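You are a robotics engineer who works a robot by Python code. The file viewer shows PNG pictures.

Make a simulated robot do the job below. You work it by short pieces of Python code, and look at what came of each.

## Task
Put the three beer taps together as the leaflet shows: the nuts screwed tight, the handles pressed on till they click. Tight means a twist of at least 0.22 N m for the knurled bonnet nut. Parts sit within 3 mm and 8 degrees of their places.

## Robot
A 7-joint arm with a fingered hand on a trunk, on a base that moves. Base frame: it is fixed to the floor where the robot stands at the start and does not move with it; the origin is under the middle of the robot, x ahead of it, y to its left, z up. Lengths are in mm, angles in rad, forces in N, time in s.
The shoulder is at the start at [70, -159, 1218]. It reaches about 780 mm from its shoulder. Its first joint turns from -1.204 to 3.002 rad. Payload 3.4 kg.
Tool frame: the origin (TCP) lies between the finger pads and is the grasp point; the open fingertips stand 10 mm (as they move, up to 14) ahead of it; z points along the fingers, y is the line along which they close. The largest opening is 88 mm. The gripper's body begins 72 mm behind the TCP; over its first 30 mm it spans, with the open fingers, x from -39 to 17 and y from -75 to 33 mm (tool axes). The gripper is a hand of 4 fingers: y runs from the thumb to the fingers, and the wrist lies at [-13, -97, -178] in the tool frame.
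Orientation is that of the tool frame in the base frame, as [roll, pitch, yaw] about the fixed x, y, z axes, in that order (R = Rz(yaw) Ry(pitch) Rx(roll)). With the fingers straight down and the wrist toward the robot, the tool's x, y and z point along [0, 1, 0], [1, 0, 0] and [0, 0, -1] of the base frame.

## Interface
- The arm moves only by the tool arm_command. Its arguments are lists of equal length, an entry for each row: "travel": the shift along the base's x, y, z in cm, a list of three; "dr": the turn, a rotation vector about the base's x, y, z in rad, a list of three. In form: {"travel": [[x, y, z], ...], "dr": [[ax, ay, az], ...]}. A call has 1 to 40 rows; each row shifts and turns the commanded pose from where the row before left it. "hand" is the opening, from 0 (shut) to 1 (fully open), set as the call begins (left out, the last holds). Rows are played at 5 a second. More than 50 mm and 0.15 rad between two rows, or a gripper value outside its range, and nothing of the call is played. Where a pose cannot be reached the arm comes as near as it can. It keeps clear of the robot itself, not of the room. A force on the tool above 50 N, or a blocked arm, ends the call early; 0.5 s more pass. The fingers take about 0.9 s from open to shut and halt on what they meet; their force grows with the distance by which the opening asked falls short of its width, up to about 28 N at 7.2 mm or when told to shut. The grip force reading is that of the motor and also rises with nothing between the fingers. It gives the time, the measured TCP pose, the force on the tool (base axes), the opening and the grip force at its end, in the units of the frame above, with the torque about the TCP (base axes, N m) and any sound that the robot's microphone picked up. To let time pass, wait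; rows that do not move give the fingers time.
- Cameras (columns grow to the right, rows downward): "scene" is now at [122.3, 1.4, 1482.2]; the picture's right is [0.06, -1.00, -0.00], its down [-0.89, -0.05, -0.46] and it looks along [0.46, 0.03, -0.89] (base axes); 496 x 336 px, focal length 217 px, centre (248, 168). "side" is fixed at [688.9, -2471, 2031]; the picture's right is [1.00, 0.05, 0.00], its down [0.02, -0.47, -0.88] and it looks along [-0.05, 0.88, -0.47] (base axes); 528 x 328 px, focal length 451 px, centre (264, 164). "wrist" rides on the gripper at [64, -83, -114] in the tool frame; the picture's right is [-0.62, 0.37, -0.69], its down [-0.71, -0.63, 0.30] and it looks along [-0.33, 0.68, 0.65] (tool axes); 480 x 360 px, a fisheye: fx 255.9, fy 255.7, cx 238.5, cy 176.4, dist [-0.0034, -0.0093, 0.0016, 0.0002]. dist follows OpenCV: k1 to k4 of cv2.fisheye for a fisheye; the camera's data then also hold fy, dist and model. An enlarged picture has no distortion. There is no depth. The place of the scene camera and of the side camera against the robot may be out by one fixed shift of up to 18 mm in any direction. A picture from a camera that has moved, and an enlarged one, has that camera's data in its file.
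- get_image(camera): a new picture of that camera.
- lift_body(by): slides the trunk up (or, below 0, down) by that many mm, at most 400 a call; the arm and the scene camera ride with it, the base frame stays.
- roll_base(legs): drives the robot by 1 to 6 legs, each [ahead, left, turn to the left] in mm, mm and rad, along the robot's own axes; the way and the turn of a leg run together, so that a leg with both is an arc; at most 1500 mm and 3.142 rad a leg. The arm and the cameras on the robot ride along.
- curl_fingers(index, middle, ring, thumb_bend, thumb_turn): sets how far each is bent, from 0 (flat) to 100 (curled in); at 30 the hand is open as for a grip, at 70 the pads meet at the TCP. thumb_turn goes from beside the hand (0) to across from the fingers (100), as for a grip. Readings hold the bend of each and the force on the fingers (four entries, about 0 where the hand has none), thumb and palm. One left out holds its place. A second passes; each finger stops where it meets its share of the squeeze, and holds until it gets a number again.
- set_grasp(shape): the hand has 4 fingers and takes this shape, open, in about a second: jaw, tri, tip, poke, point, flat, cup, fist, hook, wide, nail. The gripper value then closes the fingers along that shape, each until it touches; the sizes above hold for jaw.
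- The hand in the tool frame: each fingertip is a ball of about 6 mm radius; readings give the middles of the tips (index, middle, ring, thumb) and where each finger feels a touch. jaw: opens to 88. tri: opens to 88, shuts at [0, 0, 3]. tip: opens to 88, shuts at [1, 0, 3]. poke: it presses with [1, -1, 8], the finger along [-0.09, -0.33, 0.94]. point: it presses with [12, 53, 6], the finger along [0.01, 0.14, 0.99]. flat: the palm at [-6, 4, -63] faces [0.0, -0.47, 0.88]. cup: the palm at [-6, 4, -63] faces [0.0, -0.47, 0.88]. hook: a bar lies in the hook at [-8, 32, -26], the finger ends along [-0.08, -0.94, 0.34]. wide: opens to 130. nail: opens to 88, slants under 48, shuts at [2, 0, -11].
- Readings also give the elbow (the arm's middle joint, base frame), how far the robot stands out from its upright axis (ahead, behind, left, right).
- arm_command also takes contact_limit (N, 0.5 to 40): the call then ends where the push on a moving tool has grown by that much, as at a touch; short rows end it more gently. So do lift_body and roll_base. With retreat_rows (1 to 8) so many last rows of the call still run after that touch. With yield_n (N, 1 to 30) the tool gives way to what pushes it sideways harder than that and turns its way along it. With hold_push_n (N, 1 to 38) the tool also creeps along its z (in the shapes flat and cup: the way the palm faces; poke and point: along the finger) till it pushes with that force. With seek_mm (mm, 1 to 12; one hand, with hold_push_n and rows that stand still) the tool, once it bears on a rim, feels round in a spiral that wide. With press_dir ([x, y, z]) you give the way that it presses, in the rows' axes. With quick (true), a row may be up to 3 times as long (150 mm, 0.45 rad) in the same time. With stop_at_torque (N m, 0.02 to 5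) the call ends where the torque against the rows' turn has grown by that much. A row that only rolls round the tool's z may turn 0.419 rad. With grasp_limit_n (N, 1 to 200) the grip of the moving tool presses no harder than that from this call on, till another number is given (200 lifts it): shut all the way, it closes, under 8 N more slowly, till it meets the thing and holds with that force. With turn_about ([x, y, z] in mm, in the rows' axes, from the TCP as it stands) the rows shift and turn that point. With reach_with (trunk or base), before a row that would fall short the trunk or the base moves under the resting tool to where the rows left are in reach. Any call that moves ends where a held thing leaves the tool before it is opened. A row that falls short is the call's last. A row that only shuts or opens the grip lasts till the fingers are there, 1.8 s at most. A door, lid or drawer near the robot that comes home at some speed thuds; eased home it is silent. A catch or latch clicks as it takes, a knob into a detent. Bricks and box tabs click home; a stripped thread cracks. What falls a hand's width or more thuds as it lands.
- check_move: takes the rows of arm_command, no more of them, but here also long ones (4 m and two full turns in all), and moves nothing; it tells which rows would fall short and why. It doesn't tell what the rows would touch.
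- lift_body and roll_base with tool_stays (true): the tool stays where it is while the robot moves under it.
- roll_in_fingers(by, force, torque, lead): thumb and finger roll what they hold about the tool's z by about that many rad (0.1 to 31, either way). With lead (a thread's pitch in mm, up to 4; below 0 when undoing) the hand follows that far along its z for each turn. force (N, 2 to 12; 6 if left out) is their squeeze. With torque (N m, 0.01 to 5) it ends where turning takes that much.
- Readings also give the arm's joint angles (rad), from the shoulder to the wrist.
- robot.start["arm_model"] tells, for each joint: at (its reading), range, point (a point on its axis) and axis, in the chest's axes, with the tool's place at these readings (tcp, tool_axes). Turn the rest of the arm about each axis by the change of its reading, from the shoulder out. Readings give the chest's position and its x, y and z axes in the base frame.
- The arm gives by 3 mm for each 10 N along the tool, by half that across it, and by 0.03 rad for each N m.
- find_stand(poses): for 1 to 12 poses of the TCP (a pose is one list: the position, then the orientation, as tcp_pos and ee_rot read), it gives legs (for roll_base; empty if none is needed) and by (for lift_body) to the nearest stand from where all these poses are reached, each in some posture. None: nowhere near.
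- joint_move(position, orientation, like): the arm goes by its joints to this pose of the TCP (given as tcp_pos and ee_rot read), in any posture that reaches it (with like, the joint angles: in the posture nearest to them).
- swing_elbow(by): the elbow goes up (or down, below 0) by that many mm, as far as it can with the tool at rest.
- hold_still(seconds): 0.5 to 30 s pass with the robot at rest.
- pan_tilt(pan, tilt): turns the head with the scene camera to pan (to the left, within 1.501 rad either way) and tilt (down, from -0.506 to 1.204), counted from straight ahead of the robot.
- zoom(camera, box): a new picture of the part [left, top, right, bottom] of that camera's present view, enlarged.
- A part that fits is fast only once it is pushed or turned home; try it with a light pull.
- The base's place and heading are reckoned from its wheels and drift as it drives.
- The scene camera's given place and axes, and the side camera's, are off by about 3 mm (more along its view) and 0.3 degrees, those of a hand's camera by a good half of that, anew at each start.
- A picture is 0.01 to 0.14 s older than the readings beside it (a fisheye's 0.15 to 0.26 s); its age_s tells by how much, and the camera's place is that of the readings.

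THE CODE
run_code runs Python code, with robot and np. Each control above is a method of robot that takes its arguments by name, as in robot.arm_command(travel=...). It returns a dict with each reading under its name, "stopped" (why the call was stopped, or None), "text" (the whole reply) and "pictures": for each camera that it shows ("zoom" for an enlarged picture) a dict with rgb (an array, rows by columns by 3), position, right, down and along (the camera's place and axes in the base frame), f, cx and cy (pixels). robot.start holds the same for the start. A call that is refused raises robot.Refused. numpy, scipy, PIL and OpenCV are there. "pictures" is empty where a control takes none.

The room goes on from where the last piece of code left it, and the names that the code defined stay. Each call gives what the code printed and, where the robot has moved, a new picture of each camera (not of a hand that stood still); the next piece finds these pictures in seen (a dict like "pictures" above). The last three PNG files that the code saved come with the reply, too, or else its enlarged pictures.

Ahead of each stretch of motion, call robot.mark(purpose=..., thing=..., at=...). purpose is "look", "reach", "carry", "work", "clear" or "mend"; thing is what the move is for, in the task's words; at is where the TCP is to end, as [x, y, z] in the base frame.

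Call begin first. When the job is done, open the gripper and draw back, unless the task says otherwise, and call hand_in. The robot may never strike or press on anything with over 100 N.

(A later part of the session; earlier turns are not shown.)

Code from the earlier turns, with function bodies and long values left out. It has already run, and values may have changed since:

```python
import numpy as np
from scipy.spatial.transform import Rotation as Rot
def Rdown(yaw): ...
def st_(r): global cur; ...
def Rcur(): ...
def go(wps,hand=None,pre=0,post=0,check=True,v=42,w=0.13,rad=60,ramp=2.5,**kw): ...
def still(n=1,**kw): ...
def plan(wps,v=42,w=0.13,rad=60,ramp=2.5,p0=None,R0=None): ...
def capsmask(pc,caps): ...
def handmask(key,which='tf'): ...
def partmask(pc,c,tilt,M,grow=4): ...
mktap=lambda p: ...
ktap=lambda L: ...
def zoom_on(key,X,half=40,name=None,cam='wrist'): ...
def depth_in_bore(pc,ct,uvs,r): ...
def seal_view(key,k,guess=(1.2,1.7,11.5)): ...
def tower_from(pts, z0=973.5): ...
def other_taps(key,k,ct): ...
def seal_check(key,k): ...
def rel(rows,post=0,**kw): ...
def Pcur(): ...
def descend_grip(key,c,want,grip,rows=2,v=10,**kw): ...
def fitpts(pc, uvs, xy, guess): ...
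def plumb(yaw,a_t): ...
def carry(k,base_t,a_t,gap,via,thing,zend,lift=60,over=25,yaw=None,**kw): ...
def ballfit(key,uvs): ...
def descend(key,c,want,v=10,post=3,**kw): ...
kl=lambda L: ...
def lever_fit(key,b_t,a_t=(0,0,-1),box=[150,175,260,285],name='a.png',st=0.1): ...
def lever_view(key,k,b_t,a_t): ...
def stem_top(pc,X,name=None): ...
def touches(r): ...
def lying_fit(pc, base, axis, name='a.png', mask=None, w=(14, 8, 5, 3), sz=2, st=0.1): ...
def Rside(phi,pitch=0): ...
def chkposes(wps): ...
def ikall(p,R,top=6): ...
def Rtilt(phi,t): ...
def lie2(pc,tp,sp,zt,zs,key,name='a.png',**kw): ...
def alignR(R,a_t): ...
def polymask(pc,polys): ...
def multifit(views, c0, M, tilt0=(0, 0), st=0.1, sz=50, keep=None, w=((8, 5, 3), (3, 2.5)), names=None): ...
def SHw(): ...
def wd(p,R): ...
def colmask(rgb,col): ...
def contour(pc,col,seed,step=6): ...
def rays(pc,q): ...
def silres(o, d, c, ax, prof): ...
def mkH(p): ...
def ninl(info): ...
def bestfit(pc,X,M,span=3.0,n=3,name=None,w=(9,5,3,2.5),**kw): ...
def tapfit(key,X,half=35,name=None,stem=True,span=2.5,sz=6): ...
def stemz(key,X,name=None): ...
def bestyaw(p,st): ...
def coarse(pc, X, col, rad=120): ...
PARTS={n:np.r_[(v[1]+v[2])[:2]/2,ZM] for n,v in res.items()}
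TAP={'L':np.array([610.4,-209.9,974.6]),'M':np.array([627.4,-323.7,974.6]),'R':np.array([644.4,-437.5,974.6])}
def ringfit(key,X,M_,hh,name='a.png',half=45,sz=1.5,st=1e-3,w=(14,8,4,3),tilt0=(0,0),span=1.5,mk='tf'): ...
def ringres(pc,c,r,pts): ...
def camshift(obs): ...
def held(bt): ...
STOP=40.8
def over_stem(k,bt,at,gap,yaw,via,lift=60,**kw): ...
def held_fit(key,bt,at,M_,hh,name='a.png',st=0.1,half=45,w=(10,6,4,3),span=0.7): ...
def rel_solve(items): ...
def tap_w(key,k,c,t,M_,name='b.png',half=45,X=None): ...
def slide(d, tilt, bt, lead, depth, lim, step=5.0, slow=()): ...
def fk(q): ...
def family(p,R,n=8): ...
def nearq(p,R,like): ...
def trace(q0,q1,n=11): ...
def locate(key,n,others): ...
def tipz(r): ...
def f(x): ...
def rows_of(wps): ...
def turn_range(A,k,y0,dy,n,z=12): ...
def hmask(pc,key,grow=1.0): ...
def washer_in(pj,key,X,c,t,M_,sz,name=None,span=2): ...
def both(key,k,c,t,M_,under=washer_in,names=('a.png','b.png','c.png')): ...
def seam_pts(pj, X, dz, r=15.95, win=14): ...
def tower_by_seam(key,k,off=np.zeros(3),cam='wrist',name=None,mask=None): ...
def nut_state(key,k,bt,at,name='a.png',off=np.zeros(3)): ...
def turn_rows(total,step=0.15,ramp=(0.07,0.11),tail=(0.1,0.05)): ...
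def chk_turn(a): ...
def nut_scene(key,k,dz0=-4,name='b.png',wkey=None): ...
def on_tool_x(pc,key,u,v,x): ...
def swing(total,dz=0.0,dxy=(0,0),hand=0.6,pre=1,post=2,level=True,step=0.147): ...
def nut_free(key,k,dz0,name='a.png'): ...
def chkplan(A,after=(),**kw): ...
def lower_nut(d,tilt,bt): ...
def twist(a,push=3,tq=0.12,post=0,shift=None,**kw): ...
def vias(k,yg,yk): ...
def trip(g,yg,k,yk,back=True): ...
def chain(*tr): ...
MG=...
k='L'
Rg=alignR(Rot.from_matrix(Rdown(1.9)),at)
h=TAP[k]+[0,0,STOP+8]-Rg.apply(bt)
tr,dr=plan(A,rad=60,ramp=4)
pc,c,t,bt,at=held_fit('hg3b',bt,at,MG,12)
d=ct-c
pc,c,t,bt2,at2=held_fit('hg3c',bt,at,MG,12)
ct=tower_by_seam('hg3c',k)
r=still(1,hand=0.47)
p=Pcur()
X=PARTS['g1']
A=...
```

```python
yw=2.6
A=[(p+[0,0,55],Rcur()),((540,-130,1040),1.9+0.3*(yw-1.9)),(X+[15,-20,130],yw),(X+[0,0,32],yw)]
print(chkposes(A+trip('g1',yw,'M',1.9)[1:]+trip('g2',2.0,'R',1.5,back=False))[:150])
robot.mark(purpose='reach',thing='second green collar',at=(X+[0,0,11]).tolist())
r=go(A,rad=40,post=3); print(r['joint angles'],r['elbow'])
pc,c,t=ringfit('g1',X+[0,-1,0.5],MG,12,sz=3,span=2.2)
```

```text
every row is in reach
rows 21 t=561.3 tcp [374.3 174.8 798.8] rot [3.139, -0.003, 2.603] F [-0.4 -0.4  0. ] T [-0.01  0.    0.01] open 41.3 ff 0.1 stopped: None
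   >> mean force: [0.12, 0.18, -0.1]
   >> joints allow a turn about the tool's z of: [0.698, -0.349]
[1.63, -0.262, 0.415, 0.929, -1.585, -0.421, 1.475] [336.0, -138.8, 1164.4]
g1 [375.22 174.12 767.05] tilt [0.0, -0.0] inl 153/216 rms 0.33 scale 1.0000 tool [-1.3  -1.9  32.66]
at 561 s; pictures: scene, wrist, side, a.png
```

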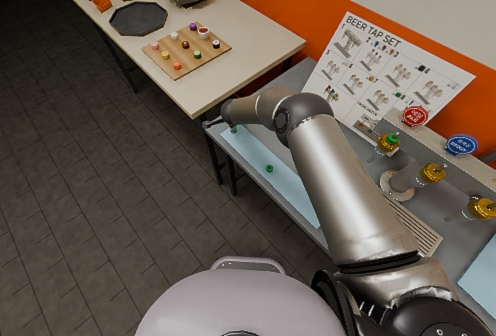

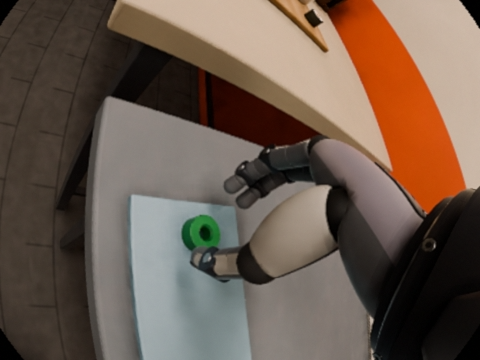

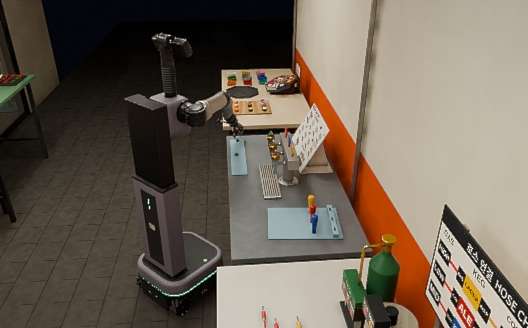

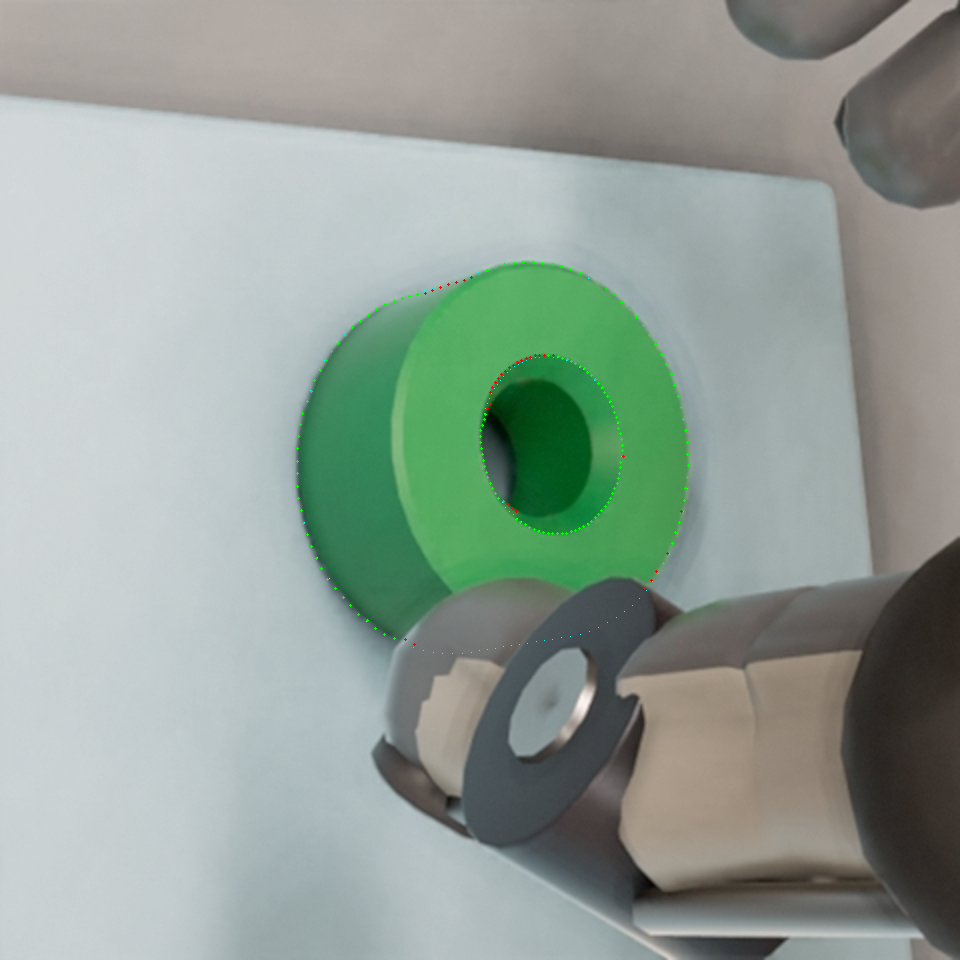

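```python
r=descend('g1',c,(1.7,1.0,12.0),post=0,v=10)
r=still(1,hand=0,grasp_limit_n=6); print(r['finger forces'])
pc,c,t,bt,at=held_fit('hg1',np.array([1.7,1.0,11.8]),np.array([0,0,-1.]),MG,12)
print(bt,at)
k='M'; p=Pcur()
for yk in (1.9,2.1,1.7):
    Rg=Rot.from_matrix(Rdown(yk)); h=TAP[k]+[0,0,STOP+8]-Rg.apply(bt)
    A=[(p+[0,0,70],Rcur()),((545,-150,1040),(2.6+2*yk)/3),((612,-255,1066),yk),(h+[0,0,24],Rg),(h,Rg)]
    print(yk,chkplan(A,rad=60,ramp=4),chkposes(A+trip('g1',2.6,k,yk)[-4:]+trip('g2',2.0,'R',1.5,back=False))[:150])
```

```text
[  1.07  -4.01 -20.66] t=562.4 tcp [376.3 172.1 779.3] rot [3.139, -0.001, 2.605] F [0.4 0.2 0.4] T [-0.04  0.    0.01] open 41.3 ff 0.0 stopped: None
 t=564.2 tcp [376.2 172.  779. ] rot [3.139, -0.001, 2.603] F [ 0.8 -0.7  0.3] T [ 0.02 -0.01  0.04] open 19.4 ff 5.2 stopped: None
   >> mean force: [-0.04, 0.0, 0.11]
   >> touch: [[6.0, 11.7, 3.0], [-4.9, 9.5, 2.9], -, [1.0, -12.9, 2.2]]
   >> joints allow a turn about the tool's z of: [0.524, -0.175]
[2.4, 1.6, 0.0, 0.1, 4.2, 0.0]
hg1 [374.59 175.34 769.17] tilt [-0.024, 0.02] inl 142/224 rms 0.28 scale 1.0000 tool [ 3.25  1.   11.29]
[ 3.25  1.   11.29] [-0.    0.03 -1.  ]
1.9 ok 22 rows every row is in reach
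2.1 ok 22 rows every row is in reach
1.7 ok 22 rows every row is in reach
at 564 s; pictures: scene, wrist, side, a.png
```

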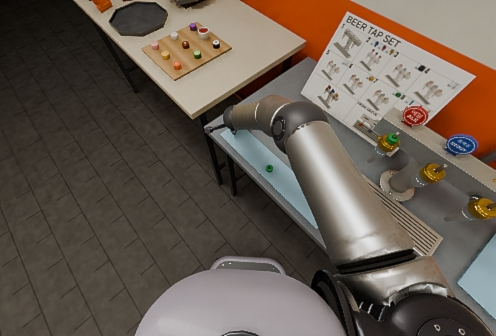

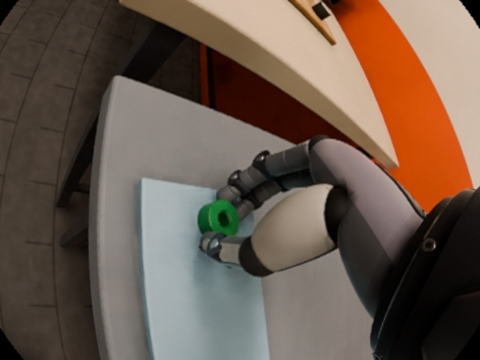

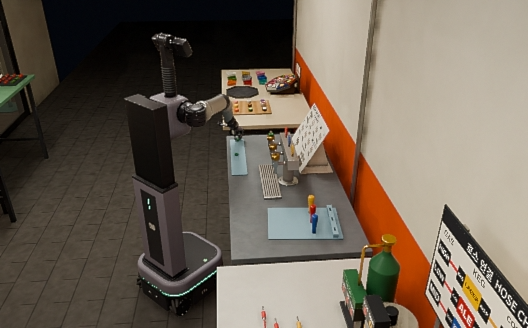

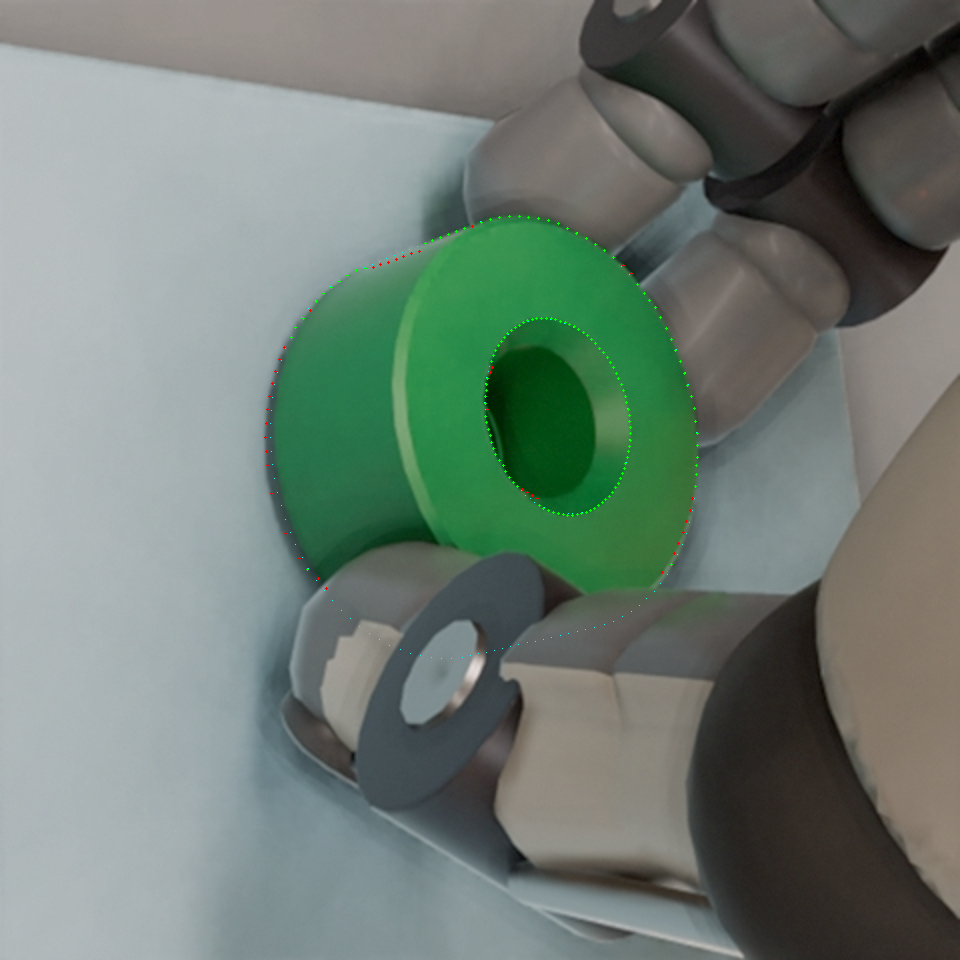

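```python
yk=1.9; Rg=alignR(Rot.from_matrix(Rdown(yk)),np.array([0,0.012,-1])); h=TAP[k]+[0,0,STOP+9]-Rg.apply(bt)
A=[(p+[0,0,70],Rcur()),((545,-150,1040),(2.6+2*yk)/3),((612,-255,1066),yk),(h+[0,0,24],Rg),(h,Rg)]
robot.mark(purpose='carry',thing='green collar for the middle tap',at=(TAP[k]+[0,0,25]).tolist())
r=go(A,rad=60,ramp=4,post=3); print(r['joint angles'],r['elbow'],r['finger forces'])
pc,c,t,bt,at=held_fit('hg1b',bt,at,MG,12)
ct=tower_by_seam('hg1b',k,name='b.png'); d=ct-c; print('d',d,t)
```

```text
rows 25 t=570.8 tcp [ 626.3 -328.8 1035.3] rot [3.129, -0.002, 1.901] F [-0.2  0.7 -0.8] T [-0.02 -0.03 -0.03] open 17.9 ff 6.1 stopped: None
   >> mean force: [0.04, 0.0, -0.05]
   >> touch: [[6.3, 12.1, 3.3], [-6.3, 9.7, 2.7], -, [-0.4, -11.3, 2.7]]
   >> joints allow a turn about the tool's z of: [4.014, -3.665]
[2.89, 0.154, -0.82, 2.253, 1.803, -0.211, -1.941] [344.8, -375.2, 1435.0] [3.0, 2.5, 0.1, 0.0, 5.3, 0.0]
hg1b [ 628.24 -326.88 1024.4 ] tilt [-0.016, -0.009] inl 126/223 rms 0.31 scale 1.0000 tool [ 1.85  2.28 12.83]
seam [ 627.77 -324.66  975.45] [  0.1   0.  149. ] ['L 48/65', 'M 57/65', 'R 47/52']
d [ -0.47   2.22 -48.95] [-0.02 -0.01]
at 571 s; pictures: scene, wrist, side, a.png, b.png
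```

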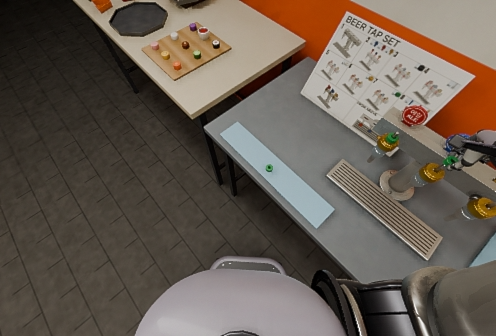

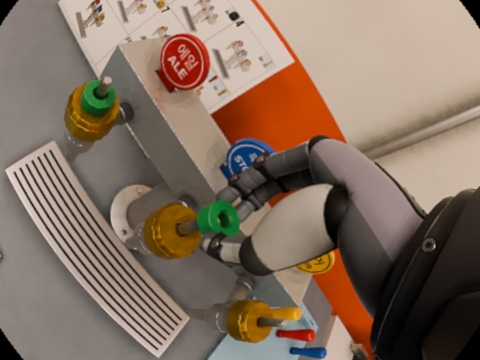

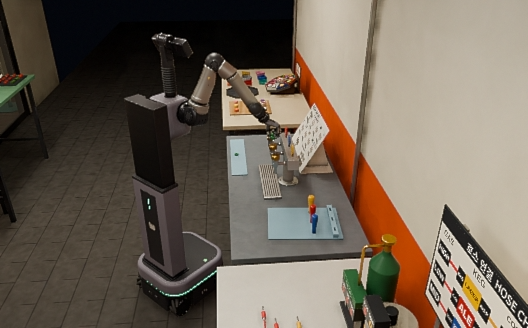

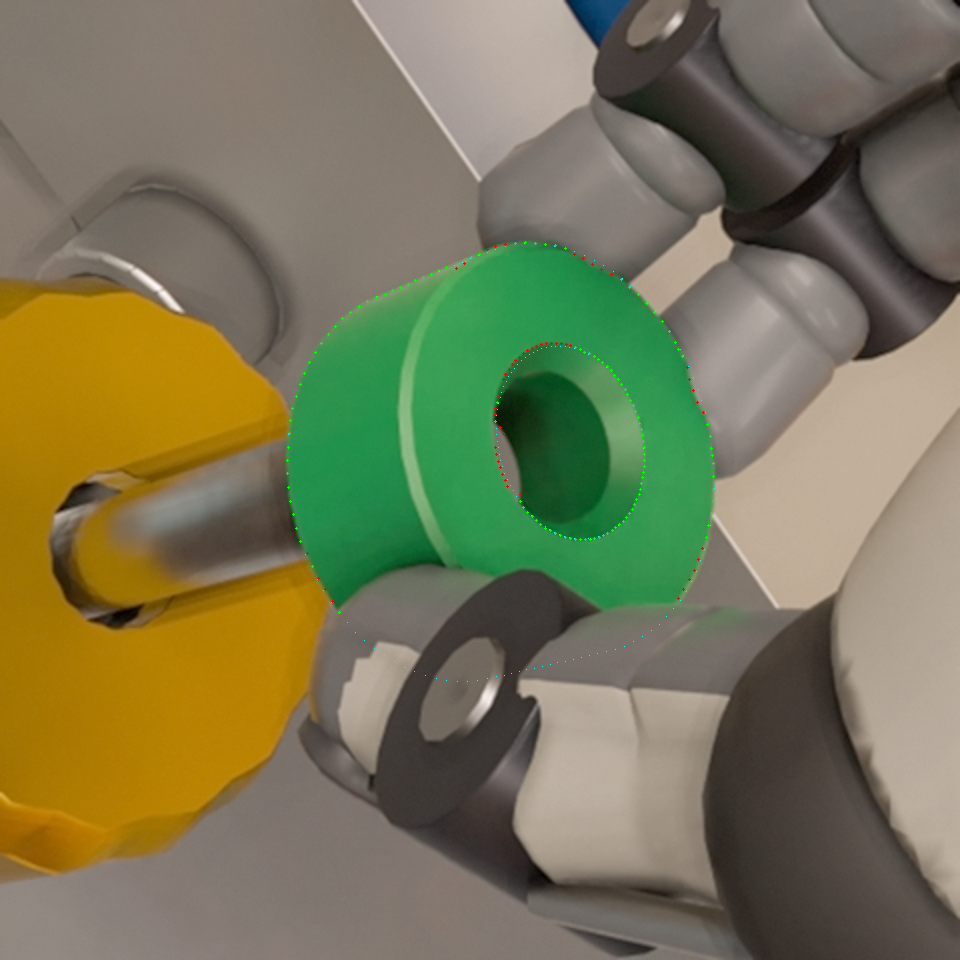

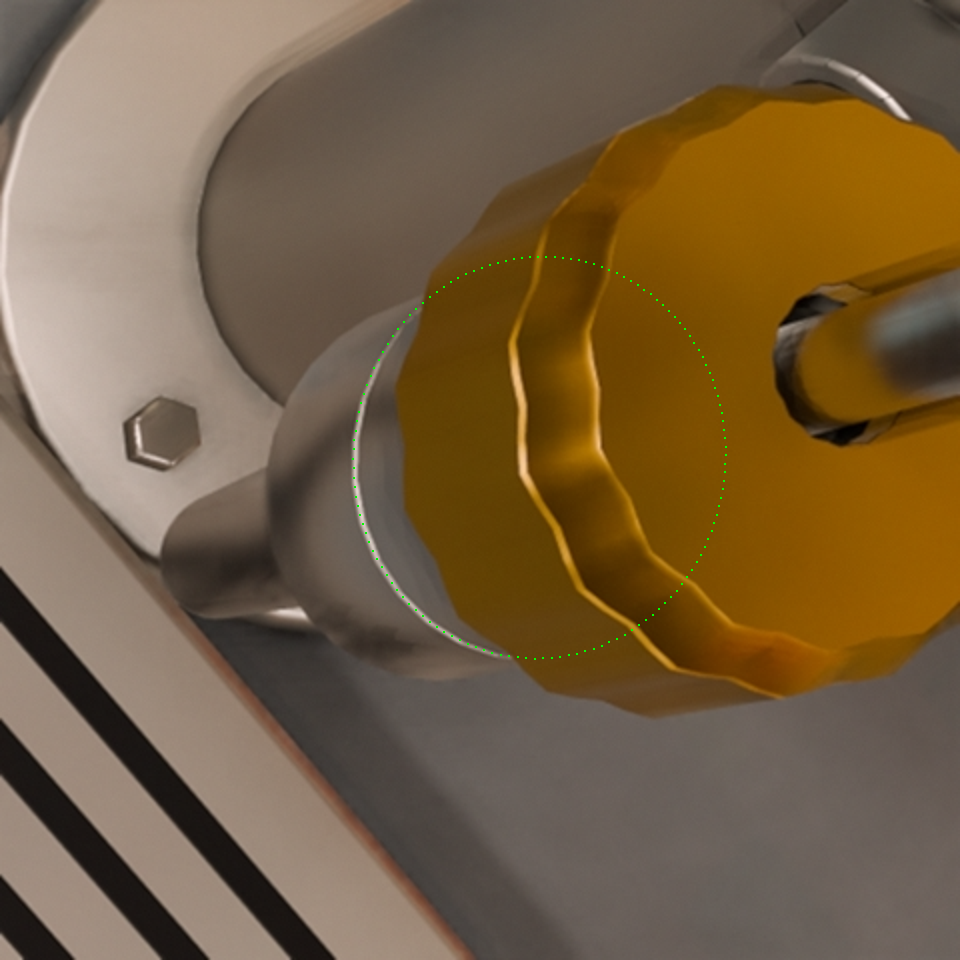

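```python
d=np.array([0.1,2.0,-49.4])
r=slide(d,t*0.7,bt,5.5,33.2,2.5,step=5.0,slow=(3,3,3))
print(r['finger forces'])
pc,c,t,bt2,at2=held_fit('hg1c',bt,at,MG,12)
ct=tower_by_seam('hg1c',k); print('collar-tap',c-ct,t)
```

```text
t=573.6 tcp [ 627.7 -326.2  998.3] rot [3.128, -0.017, 1.9] F [ 0.5 -0.5  1.1] T [-0.02 -0.03  0.01] open 19.0 ff 6.1 stopped: stopped in row 10: the force on the tool changed by as much as was asked; the commanded pose now lies on the row's line, as far along as the tool got
   >> touch: [[6.5, 11.7, 2.8], [-6.2, 8.8, 3.1], -, [-0.6, -12.7, 2.1]]
   >> joints allow a turn about the tool's z of: [4.189, -3.665]
   >> stopped in row 10: the force on the tool changed by as much as was asked; the commanded pose now lies on the row's line, as far along as the tool got
went down 37.0 of 38.7
[3.4, 2.4, 0.1, 0.0, 5.7, 0.1]
hg1c [ 627.75 -323.86  987.91] tilt [-0.005, -0.011] inl 121/223 rms 0.26 scale 1.0000 tool [ 1.56  1.5  12.2 ]
seam [ 628.05 -324.61  975.35] [  1.3   0.1 152.1] ['L 47/64', 'M 58/63', 'R 49/50']
collar-tap [-0.3   0.75 12.56] [-0.   -0.01]
at 574 s; pictures: scene, wrist, side, a.png
```

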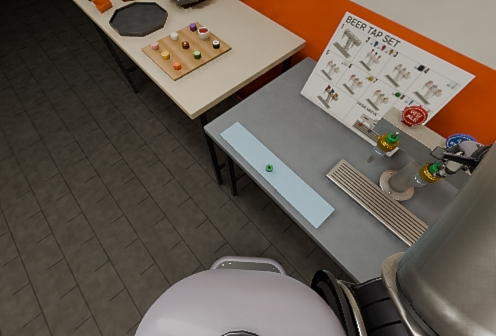

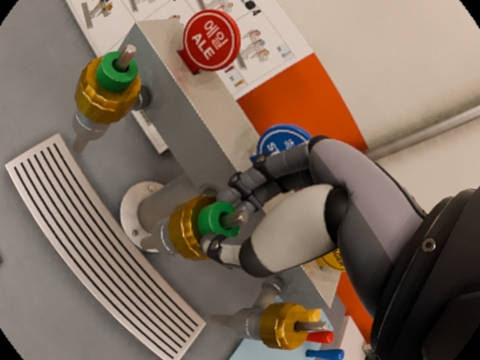

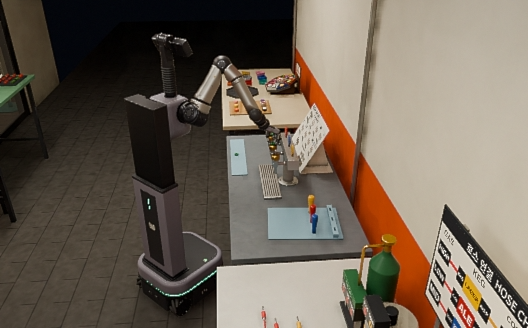

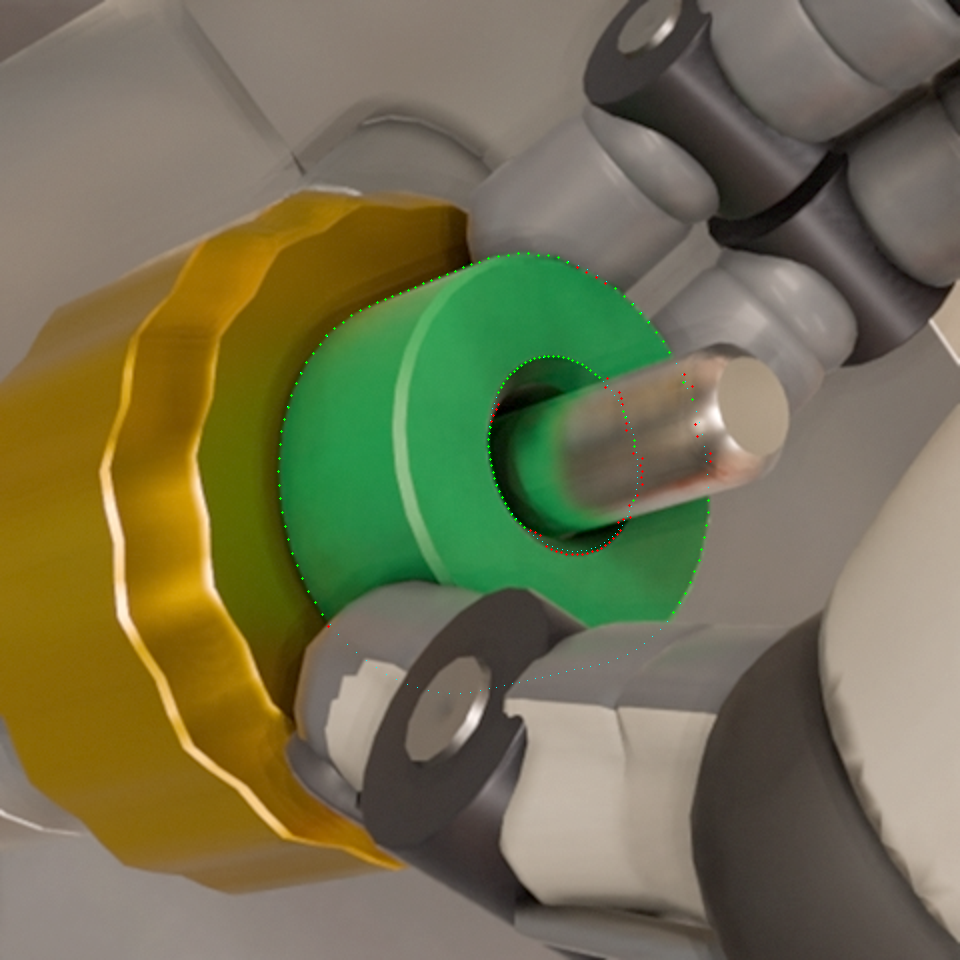

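```python
robot.mark(purpose='clear',thing='green collar of the middle tap',at=(Pcur()+[0,0,60]).tolist())
r=still(1,hand=0.47); print(r['joint angles'],r['elbow'])
pc=zoom_on('cM',TAP['M']+[0,0,22],45,name='a.png')
p=Pcur(); X=PARTS['g2']
for yw in (1.6,1.8,2.0,2.2):
  for yR in (1.2,1.5):
    A=[(p+[0,0,60],Rcur()),((600,-245,1062),1.9),((530,-140,1035),(1.9*2+yw)/3),(X+[15,-15,130],yw),(X+[0,0,32],yw)]
    print(yw,yR,chkplan(A,rad=40), chkposes(A+trip('g2',yw,'R',yR,back=False)[1:])[:150])
```

```text
t=575.1 tcp [ 627.8 -325.9  998. ] rot [3.128, -0.017, 1.9] F [ 0.5  0.1 -0.6] T [ 0.02 -0.01  0.  ] open 41.1 ff 0.2 stopped: None
   >> mean force: [0.0, -0.24, 0.43]
   >> joints allow a turn about the tool's z of: [4.189, -3.665]
[2.587, 0.049, -0.885, 2.257, 2.035, -0.51, -1.998] [368.7, -296.2, 1402.9]
1.6 1.2 would fall short: row 6, 9 (row 6: the arm would meet the robot's body; short by 7.0 mm and 0.0 rad; another p would fall short: row 3, 4 (row 3: the arm would meet the robot's body; short by 74.0 mm and 0.052 rad; another posture of the arm reaches the last po
1.6 1.5 would fall short: row 6, 9 (row 6: the arm would meet the robot's body; short by 7.0 mm and 0.0 rad; another p would fall short: row 3, 4 (row 3: the arm would meet the robot's body; short by 74.0 mm and 0.052 rad; another posture of the arm reaches the last po
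1.8 1.2 would fall short: row 7 (row 7: the arm would meet the robot's body; short by 27.0 mm and 0.0 rad; another pos would fall short: row 3, 4 (row 3: the arm would meet the robot's body; short by 52.0 mm and 0.017 rad; another posture of the arm reaches the last po
1.8 1.5 would fall short: row 7 (row 7: the arm would meet the robot's body; short by 27.0 mm and 0.0 rad; another pos would fall short: row 3, 4 (row 3: the arm would meet the robot's body; short by 52.0 mm and 0.017 rad; another posture of the arm reaches the last po
2.0 1.2 ok 17 rows would fall short: row 3 (row 3: the arm would meet the robot's body; short by 27.0 mm and 0.0 rad; another posture of the arm reaches the last pose; w
2.0 1.5 ok 17 rows would fall short: row 3, 11, 12 (row 3: the arm would meet the robot's body; short by 27.0 mm and 0.0 rad; another posture of the arm reaches the last
2.2 1.2 would fall short: row 8, 10, 11, 12, 13, 14, 15, 16, 17 (row 8: the arm would meet the robot's body; short by  would fall short: row 4, 5, 6, 7, 8 (row 4: the arm would meet the robot's body; short by 196.0 mm and 0.192 rad; another posture of the arm reaches t
2.2 1.5 would fall short: row 8, 10, 11, 12, 13, 14, 15, 16, 17 (row 8: the arm would meet the robot's body; short by  would fall short: row 4, 5, 6, 7, 8, 11, 12 (row 4: the arm would meet the robot's body; short by 196.0 mm and 0.192 rad; another posture of the arm r
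at 575 s; pictures: scene, wrist, side, a.png
```

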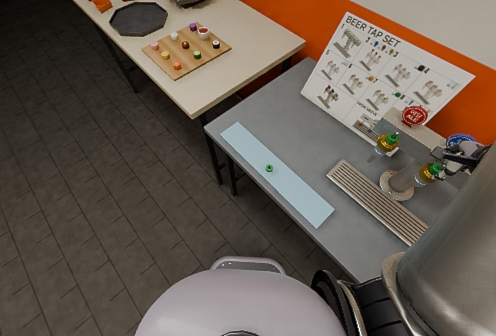

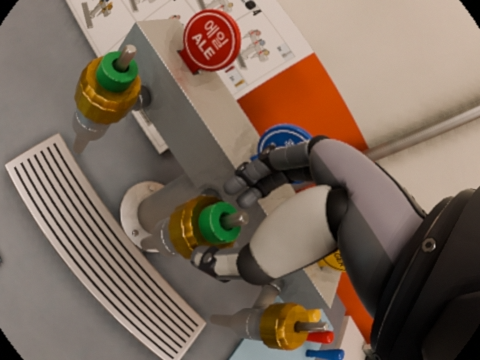

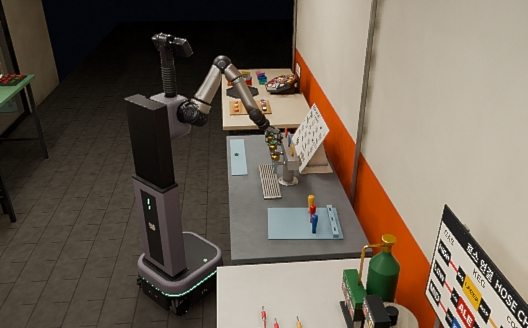

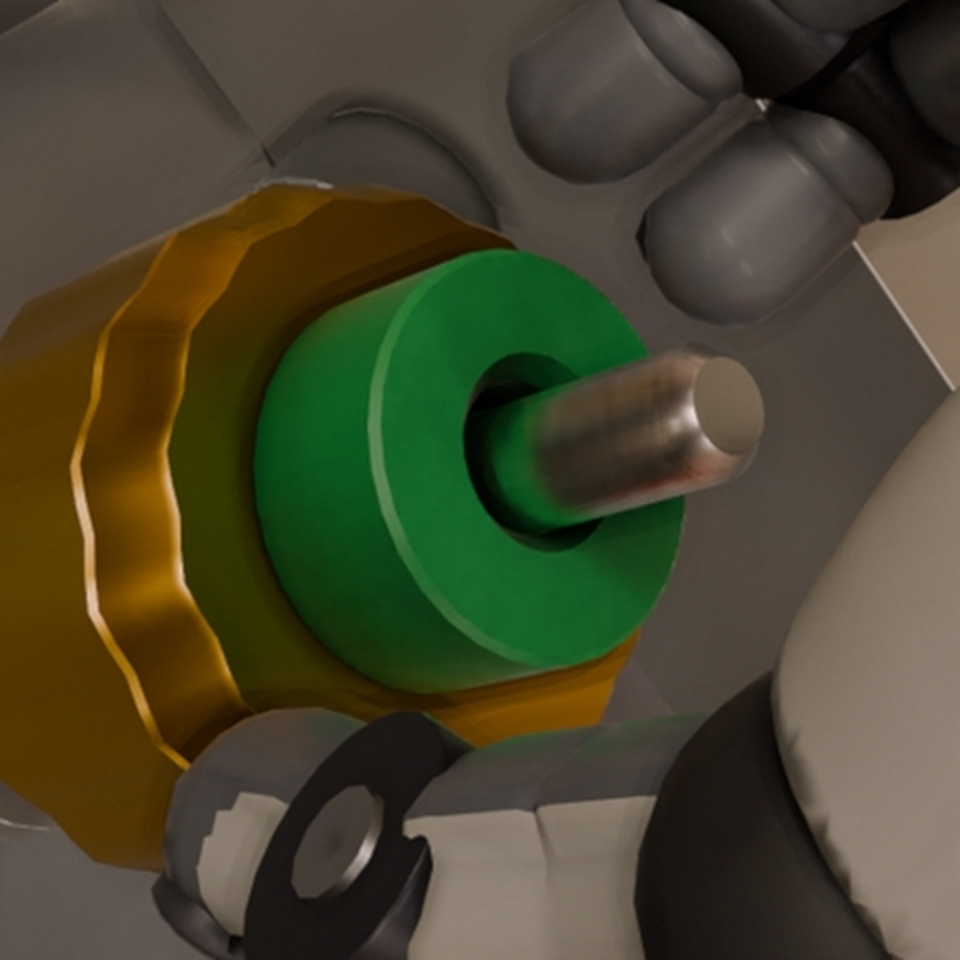

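```python
def way2(yw,v2,yv,v3=None):
    A=[(p+[0,0,56],Rcur()),((612,-235,1056),(1.9+yv)/2),(v2,yv)]
    if v3 is not None: A.append((v3,(yv+yw)/2))
    return A+[(X+[15,-5,110],yw),(X+[0,0,32],yw)]
for v2,v3 in (((590,-130,1040),(500,-50,950)),((570,-110,1010),None),((600,-100,1030),None)):
  for yv in (1.5,1.9,2.2):
    s=''
    for yw in (1.4,1.7,2.0,2.3):
        A=way2(yw,v2,yv,v3); a=chkplan(A,rad=50); b=chkposes(A+trip('g2',yw,'R',1.3,back=False)[1:])
        s+=' | %.1f %s %s'%(yw,a[:10] if a.startswith('ok') else 'NO',"OK" if 'every' in b else b[18:34])
    print(v2,yv,s)
```

```text
(590, -130, 1040) 1.5  | 1.4 NO row 3, 4, 5, 6,  | 1.7 NO row 3, 4, 5, 6,  | 2.0 NO row 3, 4, 5, 6,  | 2.3 NO row 3, 4, 5, 6, 
(590, -130, 1040) 1.9  | 1.4 NO row 3, 4 (row 3: | 1.7 NO row 3, 4 (row 3: | 2.0 NO row 3, 4 (row 3: | 2.3 ok 17 rows row 3 (row 3: th
(590, -130, 1040) 2.2  | 1.4 NO row 4, 5, 6, 7,  | 1.7 NO row 4, 5, 6, 7,  | 2.0 NO row 4, 5, 6, 7,  | 2.3 NO row 4, 5, 6, 7, 
(570, -110, 1010) 1.5  | 1.4 NO row 3, 4, 5, 6,  | 1.7 NO row 3, 4, 5, 6,  | 2.0 NO row 3, 4, 5, 6,  | 2.3 NO row 3, 4, 5, 6, 
(570, -110, 1010) 1.9  | 1.4 NO row 3, 4 (row 3: | 1.7 NO row 3, 4 (row 3: | 2.0 NO row 3 (row 3: th | 2.3 ok 17 rows row 3 (row 3: th
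(570, -110, 1010) 2.2  | 1.4 NO row 4, 5, 6, 7,  | 1.7 NO row 4, 5, 6, 7,  | 2.0 NO row 4, 5, 6, 7,  | 2.3 NO row 4, 5, 6, 7, 
(600, -100, 1030) 1.5  | 1.4 NO row 3, 4, 5, 6,  | 1.7 NO row 3, 4, 5, 6,  | 2.0 NO row 3, 4, 5, 6,  | 2.3 NO row 3, 4, 5, 6, 
(600, -100, 1030) 1.9  | 1.4 NO row 3, 4 (row 3: | 1.7 NO row 3, 4 (row 3: | 2.0 NO row 3, 4 (row 3: | 2.3 NO row 3 (row 3: th
(600, -100, 1030) 2.2  | 1.4 ok 18 rows OK | 1.7 NO row 4, 5, 6, 7,  | 2.0 NO row 4, 5, 6, 7,  | 2.3 NO row 4, 5, 6, 7,
at 575 s; pictures: scene, wrist, side
```

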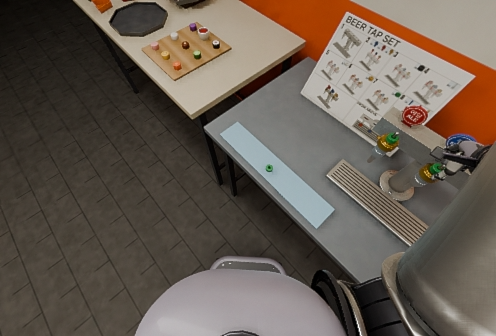

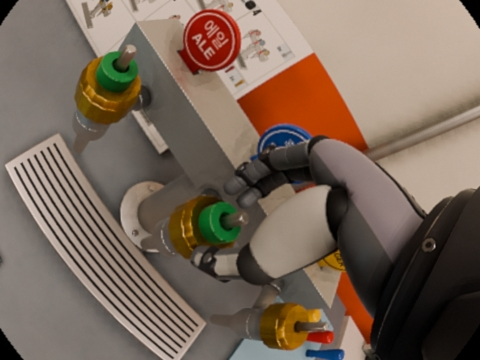

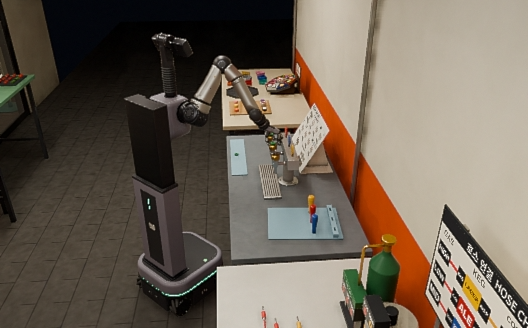

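```python
qc=np.array(cur['joint angles'])
for via,yv in ((p+[0,0,60],1.9),(p+[-35,45,65],1.9),((560,-210,1058),1.9)):
    A=[(p+[0,0,56],Rcur()),(via,yv)]
    q0=nearq(via,yv,qc+[0.2,0,0,0,-0.2,0.2,0]); 
    for yw in (2.3,):
        q1=nearq(X+[0,0,60],yw,[1.55,0.58,1.2,1.8,0.78,1.08,-1.6]); print(via,chkplan(A,rad=30),q0.round(2),q1.round(2)); trace(q0,q1)
```

```text
[ 627.47 -325.85 1058.61] ok 5 rows [ 2.72 -0.06 -0.94  2.22  1.55 -0.46 -1.54] [ 1.37  0.67  1.2   2.    0.53  1.31 -1.3 ]
0.0 [628.0, -326.0, 1059.0] z [-0.0, -0.0, -1.0] cam [528.0, -292.0, 1173.0] wrist [540.0, -369.0, 1237.0] elbow [325.0, -304.0, 1426.0]
0.1 [597.0, -304.0, 980.0] z [-0.13, -0.2, -0.97] cam [510.0, -259.0, 1101.0] wrist [541.0, -320.0, 1175.0] elbow [359.0, -286.0, 1403.0]
0.2 [559.0, -285.0, 914.0] z [-0.19, -0.37, -0.91] cam [478.0, -235.0, 1036.0] wrist [525.0, -278.0, 1114.0] elbow [389.0, -271.0, 1374.0]
0.3 [516.0, -265.0, 860.0] z [-0.2, -0.48, -0.85] cam [437.0, -215.0, 983.0] wrist [495.0, -243.0, 1060.0] elbow [416.0, -260.0, 1343.0]
0.4 [470.0, -240.0, 818.0] z [-0.17, -0.53, -0.83] cam [391.0, -197.0, 943.0] wrist [456.0, -214.0, 1018.0] elbow [438.0, -253.0, 1309.0]
0.5 [425.0, -208.0, 788.0] z [-0.13, -0.52, -0.84] cam [345.0, -178.0, 917.0] wrist [414.0, -190.0, 990.0] elbow [456.0, -252.0, 1274.0]
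0.6 [386.0, -170.0, 773.0] z [-0.11, -0.46, -0.88] cam [305.0, -155.0, 904.0] wrist [375.0, -169.0, 976.0] elbow [471.0, -255.0, 1239.0]
0.7 [358.0, -129.0, 772.0] z [-0.09, -0.36, -0.93] cam [275.0, -127.0, 903.0] wrist [344.0, -149.0, 973.0] elbow [482.0, -263.0, 1206.0]
0.8 [347.0, -87.0, 783.0] z [-0.08, -0.24, -0.97] cam [260.0, -96.0, 910.0] wrist [325.0, -131.0, 980.0] elbow [491.0, -275.0, 1174.0]
0.9 [359.0, -51.0, 803.0] z [-0.06, -0.11, -0.99] cam [264.0, -65.0, 924.0] wrist [320.0, -115.0, 991.0] elbow [497.0, -292.0, 1145.0]
1.0 [393.0, -29.0, 827.0] z [-0.0, -0.0, -1.0] cam [288.0, -37.0, 942.0] wrist [329.0, -103.0, 1005.0] elbow [501.0, -312.0, 1120.0]
[ 592.47 -280.85 1063.61] ok 6 rows [ 2.79 -0.19 -0.78  2.31  1.55 -0.37 -1.41] [ 1.37  0.67  1.2   2.    0.53  1.31 -1.3 ]
0.0 [593.0, -281.0, 1064.0] z [-0.0, -0.0, -1.0] cam [493.0, -247.0, 1178.0] wrist [505.0, -324.0, 1242.0] elbow [283.0, -293.0, 1431.0]
0.1 [564.0, -265.0, 989.0] z [-0.11, -0.21, -0.97] cam [474.0, -221.0, 1106.0] wrist [504.0, -280.0, 1182.0] elbow [322.0, -274.0, 1412.0]
0.2 [528.0, -251.0, 925.0] z [-0.15, -0.38, -0.91] cam [442.0, -203.0, 1044.0] wrist [487.0, -244.0, 1123.0] elbow [357.0, -258.0, 1386.0]
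0.3 [486.0, -235.0, 872.0] z [-0.15, -0.48, -0.86] cam [401.0, -189.0, 993.0] wrist [458.0, -215.0, 1072.0] elbow [389.0, -247.0, 1356.0]
0.4 [442.0, -212.0, 831.0] z [-0.12, -0.52, -0.85] cam [358.0, -176.0, 956.0] wrist [422.0, -192.0, 1032.0] elbow [417.0, -240.0, 1322.0]
0.5 [399.0, -183.0, 803.0] z [-0.1, -0.5, -0.86] cam [316.0, -161.0, 932.0] wrist [384.0, -173.0, 1005.0] elbow [440.0, -239.0, 1286.0]
0.6 [362.0, -149.0, 789.0] z [-0.09, -0.43, -0.9] cam [280.0, -141.0, 920.0] wrist [350.0, -156.0, 991.0] elbow [460.0, -243.0, 1249.0]
0.7 [338.0, -111.0, 787.0] z [-0.09, -0.33, -0.94] cam [256.0, -117.0, 918.0] wrist [325.0, -140.0, 988.0] elbow [475.0, -253.0, 1213.0]
0.8 [333.0, -74.0, 796.0] z [-0.09, -0.21, -0.97] cam [247.0, -89.0, 924.0] wrist [312.0, -125.0, 991.0] elbow [487.0, -268.0, 1179.0]
0.9 [352.0, -44.0, 811.0] z [-0.06, -0.09, -0.99] cam [258.0, -60.0, 932.0] wrist [314.0, -112.0, 998.0] elbow [495.0, -288.0, 1147.0]
1.0 [393.0, -29.0, 827.0] z [-0.0, -0.0, -1.0] cam [288.0, -37.0, 942.0] wrist [329.0, -103.0, 1005.0] elbow [501.0, -312.0, 1120.0]
(560, -210, 1058) ok 8 rows [ 2.84 -0.28 -0.51  2.31  1.43 -0.21 -1.07] [ 1.37  0.67  1.2   2.    0.53  1.31 -1.3 ]
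0.0 [560.0, -210.0, 1058.0] z [-0.0, -0.0, -1.0] cam [461.0, -176.0, 1172.0] wrist [473.0, -253.0, 1236.0] elbow [253.0, -282.0, 1429.0]
0.1 [532.0, -197.0, 989.0] z [-0.07, -0.19, -0.98] cam [436.0, -157.0, 1104.0] wrist [464.0, -218.0, 1179.0] elbow [294.0, -263.0, 1414.0]
0.2 [496.0, -184.0, 929.0] z [-0.09, -0.32, -0.94] cam [401.0, -146.0, 1046.0] wrist [443.0, -191.0, 1125.0] elbow [333.0, -248.0, 1391.0]
0.3 [454.0, -169.0, 882.0] z [-0.09, -0.39, -0.92] cam [361.0, -138.0, 1002.0] wrist [414.0, -171.0, 1080.0] elbow [368.0, -237.0, 1363.0]
0.4 [411.0, -150.0, 846.0] z [-0.08, -0.4, -0.91] cam [321.0, -130.0, 971.0] wrist [382.0, -156.0, 1047.0] elbow [400.0, -231.0, 1330.0]
0.5 [370.0, -127.0, 823.0] z [-0.08, -0.37, -0.92] cam [284.0, -121.0, 952.0] wrist [350.0, -144.0, 1024.0] elbow [427.0, -230.0, 1294.0]
0.6 [339.0, -100.0, 812.0] z [-0.09, -0.3, -0.95] cam [256.0, -107.0, 943.0] wrist [324.0, -133.0, 1012.0] elbow [451.0, -235.0, 1256.0]
0.7 [322.0, -72.0, 811.0] z [-0.1, -0.22, -0.97] cam [240.0, -89.0, 941.0] wrist [308.0, -123.0, 1007.0] elbow [469.0, -246.0, 1219.0]
0.8 [325.0, -47.0, 816.0] z [-0.1, -0.12, -0.99] cam [239.0, -69.0, 942.0] wrist [303.0, -113.0, 1006.0] elbow [484.0, -263.0, 1182.0]
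0.9 [350.0, -31.0, 822.0] z [-0.06, -0.05, -1.0] cam [255.0, -50.0, 943.0] wrist [310.0, -106.0, 1006.0] elbow [494.0, -285.0, 1149.0]
1.0 [393.0, -29.0, 827.0] z [-0.0, -0.0, -1.0] cam [288.0, -37.0, 942.0] wrist [329.0, -103.0, 1005.0] elbow [501.0, -312.0, 1120.0]
at 575 s; pictures: scene, wrist, side
```

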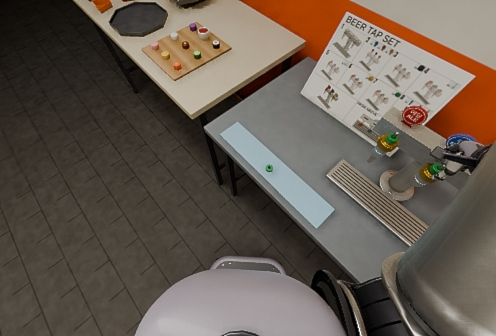

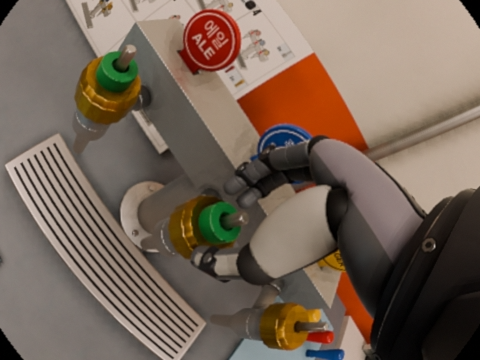

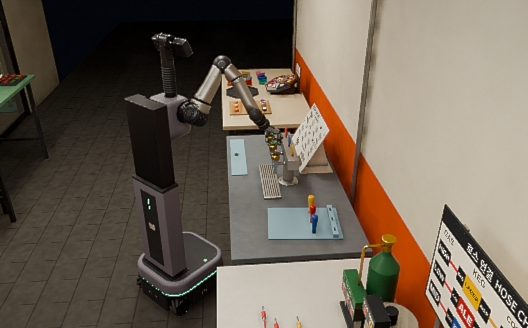

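```python
A=[(p+[0,0,56],Rcur()),((555,-205,1058),1.9)]
robot.mark(purpose='reach',thing='third green collar',at=(X+[0,0,12]).tolist())
r=go(A,rad=30); print(r['joint angles'],r['elbow'])
q0=np.array(r['joint angles']); q1=nearq(X+[0,0,72],2.3,[1.55,0.58,1.2,1.8,0.78,1.08,-1.6]); print(q1.round(2))
lo=min(fk(q0+(q1-q0)*s)[0][2] for s in np.linspace(0,1,21)); trace(q0,q1,9); print(lo)
```

```text
Traceback (most recent call last):
  File "code231", line 3, in <module>
    r=go(A,rad=30); print(r['joint angles'],r['elbow'])
  File "code22", line 36, in go
    if 'every row' not in t: raise RuntimeError(t)
                             ^^^^^^^^^^^^^^^^^^^^^
RuntimeError: would fall short: row 8 (row 8: the arm would meet the robot's body; short by 4.0 mm and 0.0 rad; another posture of the arm reaches the last pose; with reach_with the robot looks for a place from which the rows are in reach)
at 575 s; pictures: scene, wrist, side
```

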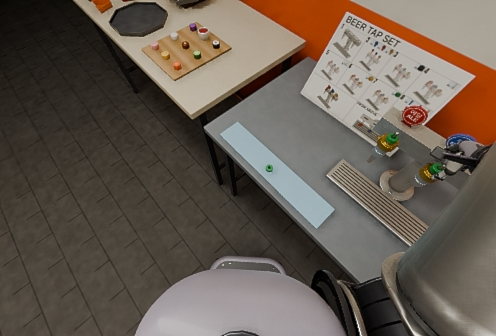

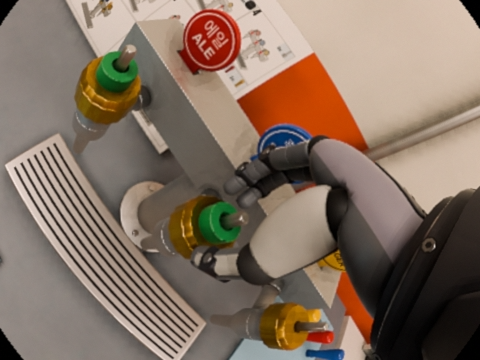

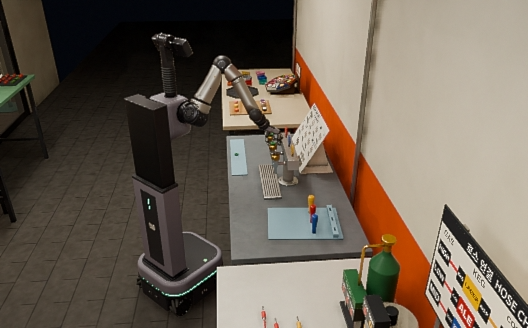

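```python
for e in ((560,-215,1056),(550,-230,1045),(545,-235,1040),(555,-240,1050),(560,-230,1055)):
    A=[(p+[0,0,58],Rcur()),(e,1.9)]; print(e,chkplan(A,rad=30))
```

```text
(560, -215, 1056) ok 8 rows
(550, -230, 1045) ok 7 rows
(545, -235, 1040) ok 7 rows
(555, -240, 1050) ok 7 rows
(560, -230, 1055) ok 7 rows
at 575 s; pictures: scene, wrist, side
```

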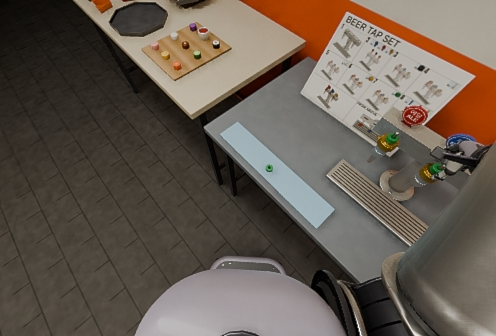

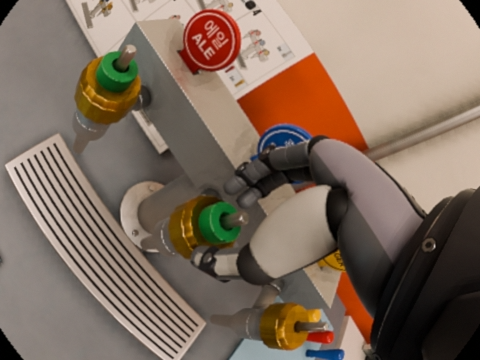

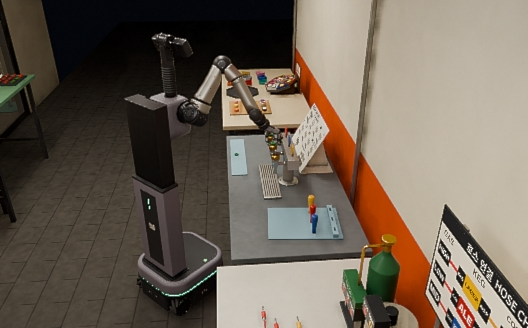

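```python
A=[(p+[0,0,58],Rcur()),((548,-230,1048),1.9)]
robot.mark(purpose='reach',thing='third green collar',at=(X+[0,0,12]).tolist())
r=go(A,rad=30); print(r['joint angles'],r['elbow'])
q0=np.array(r['joint angles']); q1=nearq(X+[0,0,80],2.3,[1.55,0.58,1.2,1.8,0.78,1.08,-1.6]); print(q1.round(2))
lo=min(fk(q0+(q1-q0)*s)[0][2] for s in np.linspace(0,1,21)); trace(q0,q1,9); print(lo)
```

```text
rows 7 t=576.8 tcp [ 558.8 -244.4 1050. ] rot [3.14, -0.004, 1.898] F [0.2 0.3 1.1] T [ 0.    0.   -0.01] open 41.2 ff 0.1 stopped: None
   >> out of reach, approached as far as the arm can: row 6 (row 6: the arm would meet the robot's body; short by 13.0 mm and 0.0 rad)
   >> joints allow a turn about the tool's z of: [0.0, -4.014]
[2.806, -0.346, -0.646, 2.393, 1.646, -0.356, -1.326] [243.3, -268.9, 1418.9]
[ 1.47  0.68  1.18  2.05  0.61  1.32 -1.3 ]
0.0 [555.0, -243.0, 1051.0] z [0.0, 0.0, -1.0] cam [456.0, -210.0, 1165.0] wrist [468.0, -287.0, 1229.0] elbow [243.0, -269.0, 1417.0]
0.12 [516.0, -237.0, 963.0] z [-0.13, -0.26, -0.96] cam [428.0, -189.0, 1081.0] wrist [461.0, -244.0, 1158.0] elbow [294.0, -250.0, 1400.0]
0.25 [468.0, -228.0, 895.0] z [-0.16, -0.44, -0.88] cam [384.0, -178.0, 1015.0] wrist [435.0, -212.0, 1095.0] elbow [341.0, -236.0, 1372.0]
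0.38 [417.0, -209.0, 846.0] z [-0.14, -0.52, -0.84] cam [333.0, -168.0, 969.0] wrist [396.0, -187.0, 1046.0] elbow [384.0, -229.0, 1337.0]
0.5 [367.0, -178.0, 815.0] z [-0.11, -0.5, -0.86] cam [286.0, -154.0, 944.0] wrist [354.0, -166.0, 1017.0] elbow [420.0, -229.0, 1296.0]
0.62 [330.0, -136.0, 803.0] z [-0.1, -0.41, -0.91] cam [250.0, -131.0, 936.0] wrist [321.0, -147.0, 1006.0] elbow [450.0, -237.0, 1253.0]
0.75 [316.0, -89.0, 809.0] z [-0.1, -0.27, -0.96] cam [234.0, -100.0, 940.0] wrist [303.0, -129.0, 1008.0] elbow [474.0, -254.0, 1211.0]
0.88 [337.0, -49.0, 826.0] z [-0.08, -0.12, -0.99] cam [246.0, -65.0, 951.0] wrist [306.0, -113.0, 1016.0] elbow [492.0, -280.0, 1171.0]
1.0 [393.0, -29.0, 847.0] z [-0.0, -0.0, -1.0] cam [288.0, -37.0, 961.0] wrist [329.0, -103.0, 1025.0] elbow [503.0, -312.0, 1136.0]
803.4015856550814
at 577 s; pictures: scene, wrist, side
```

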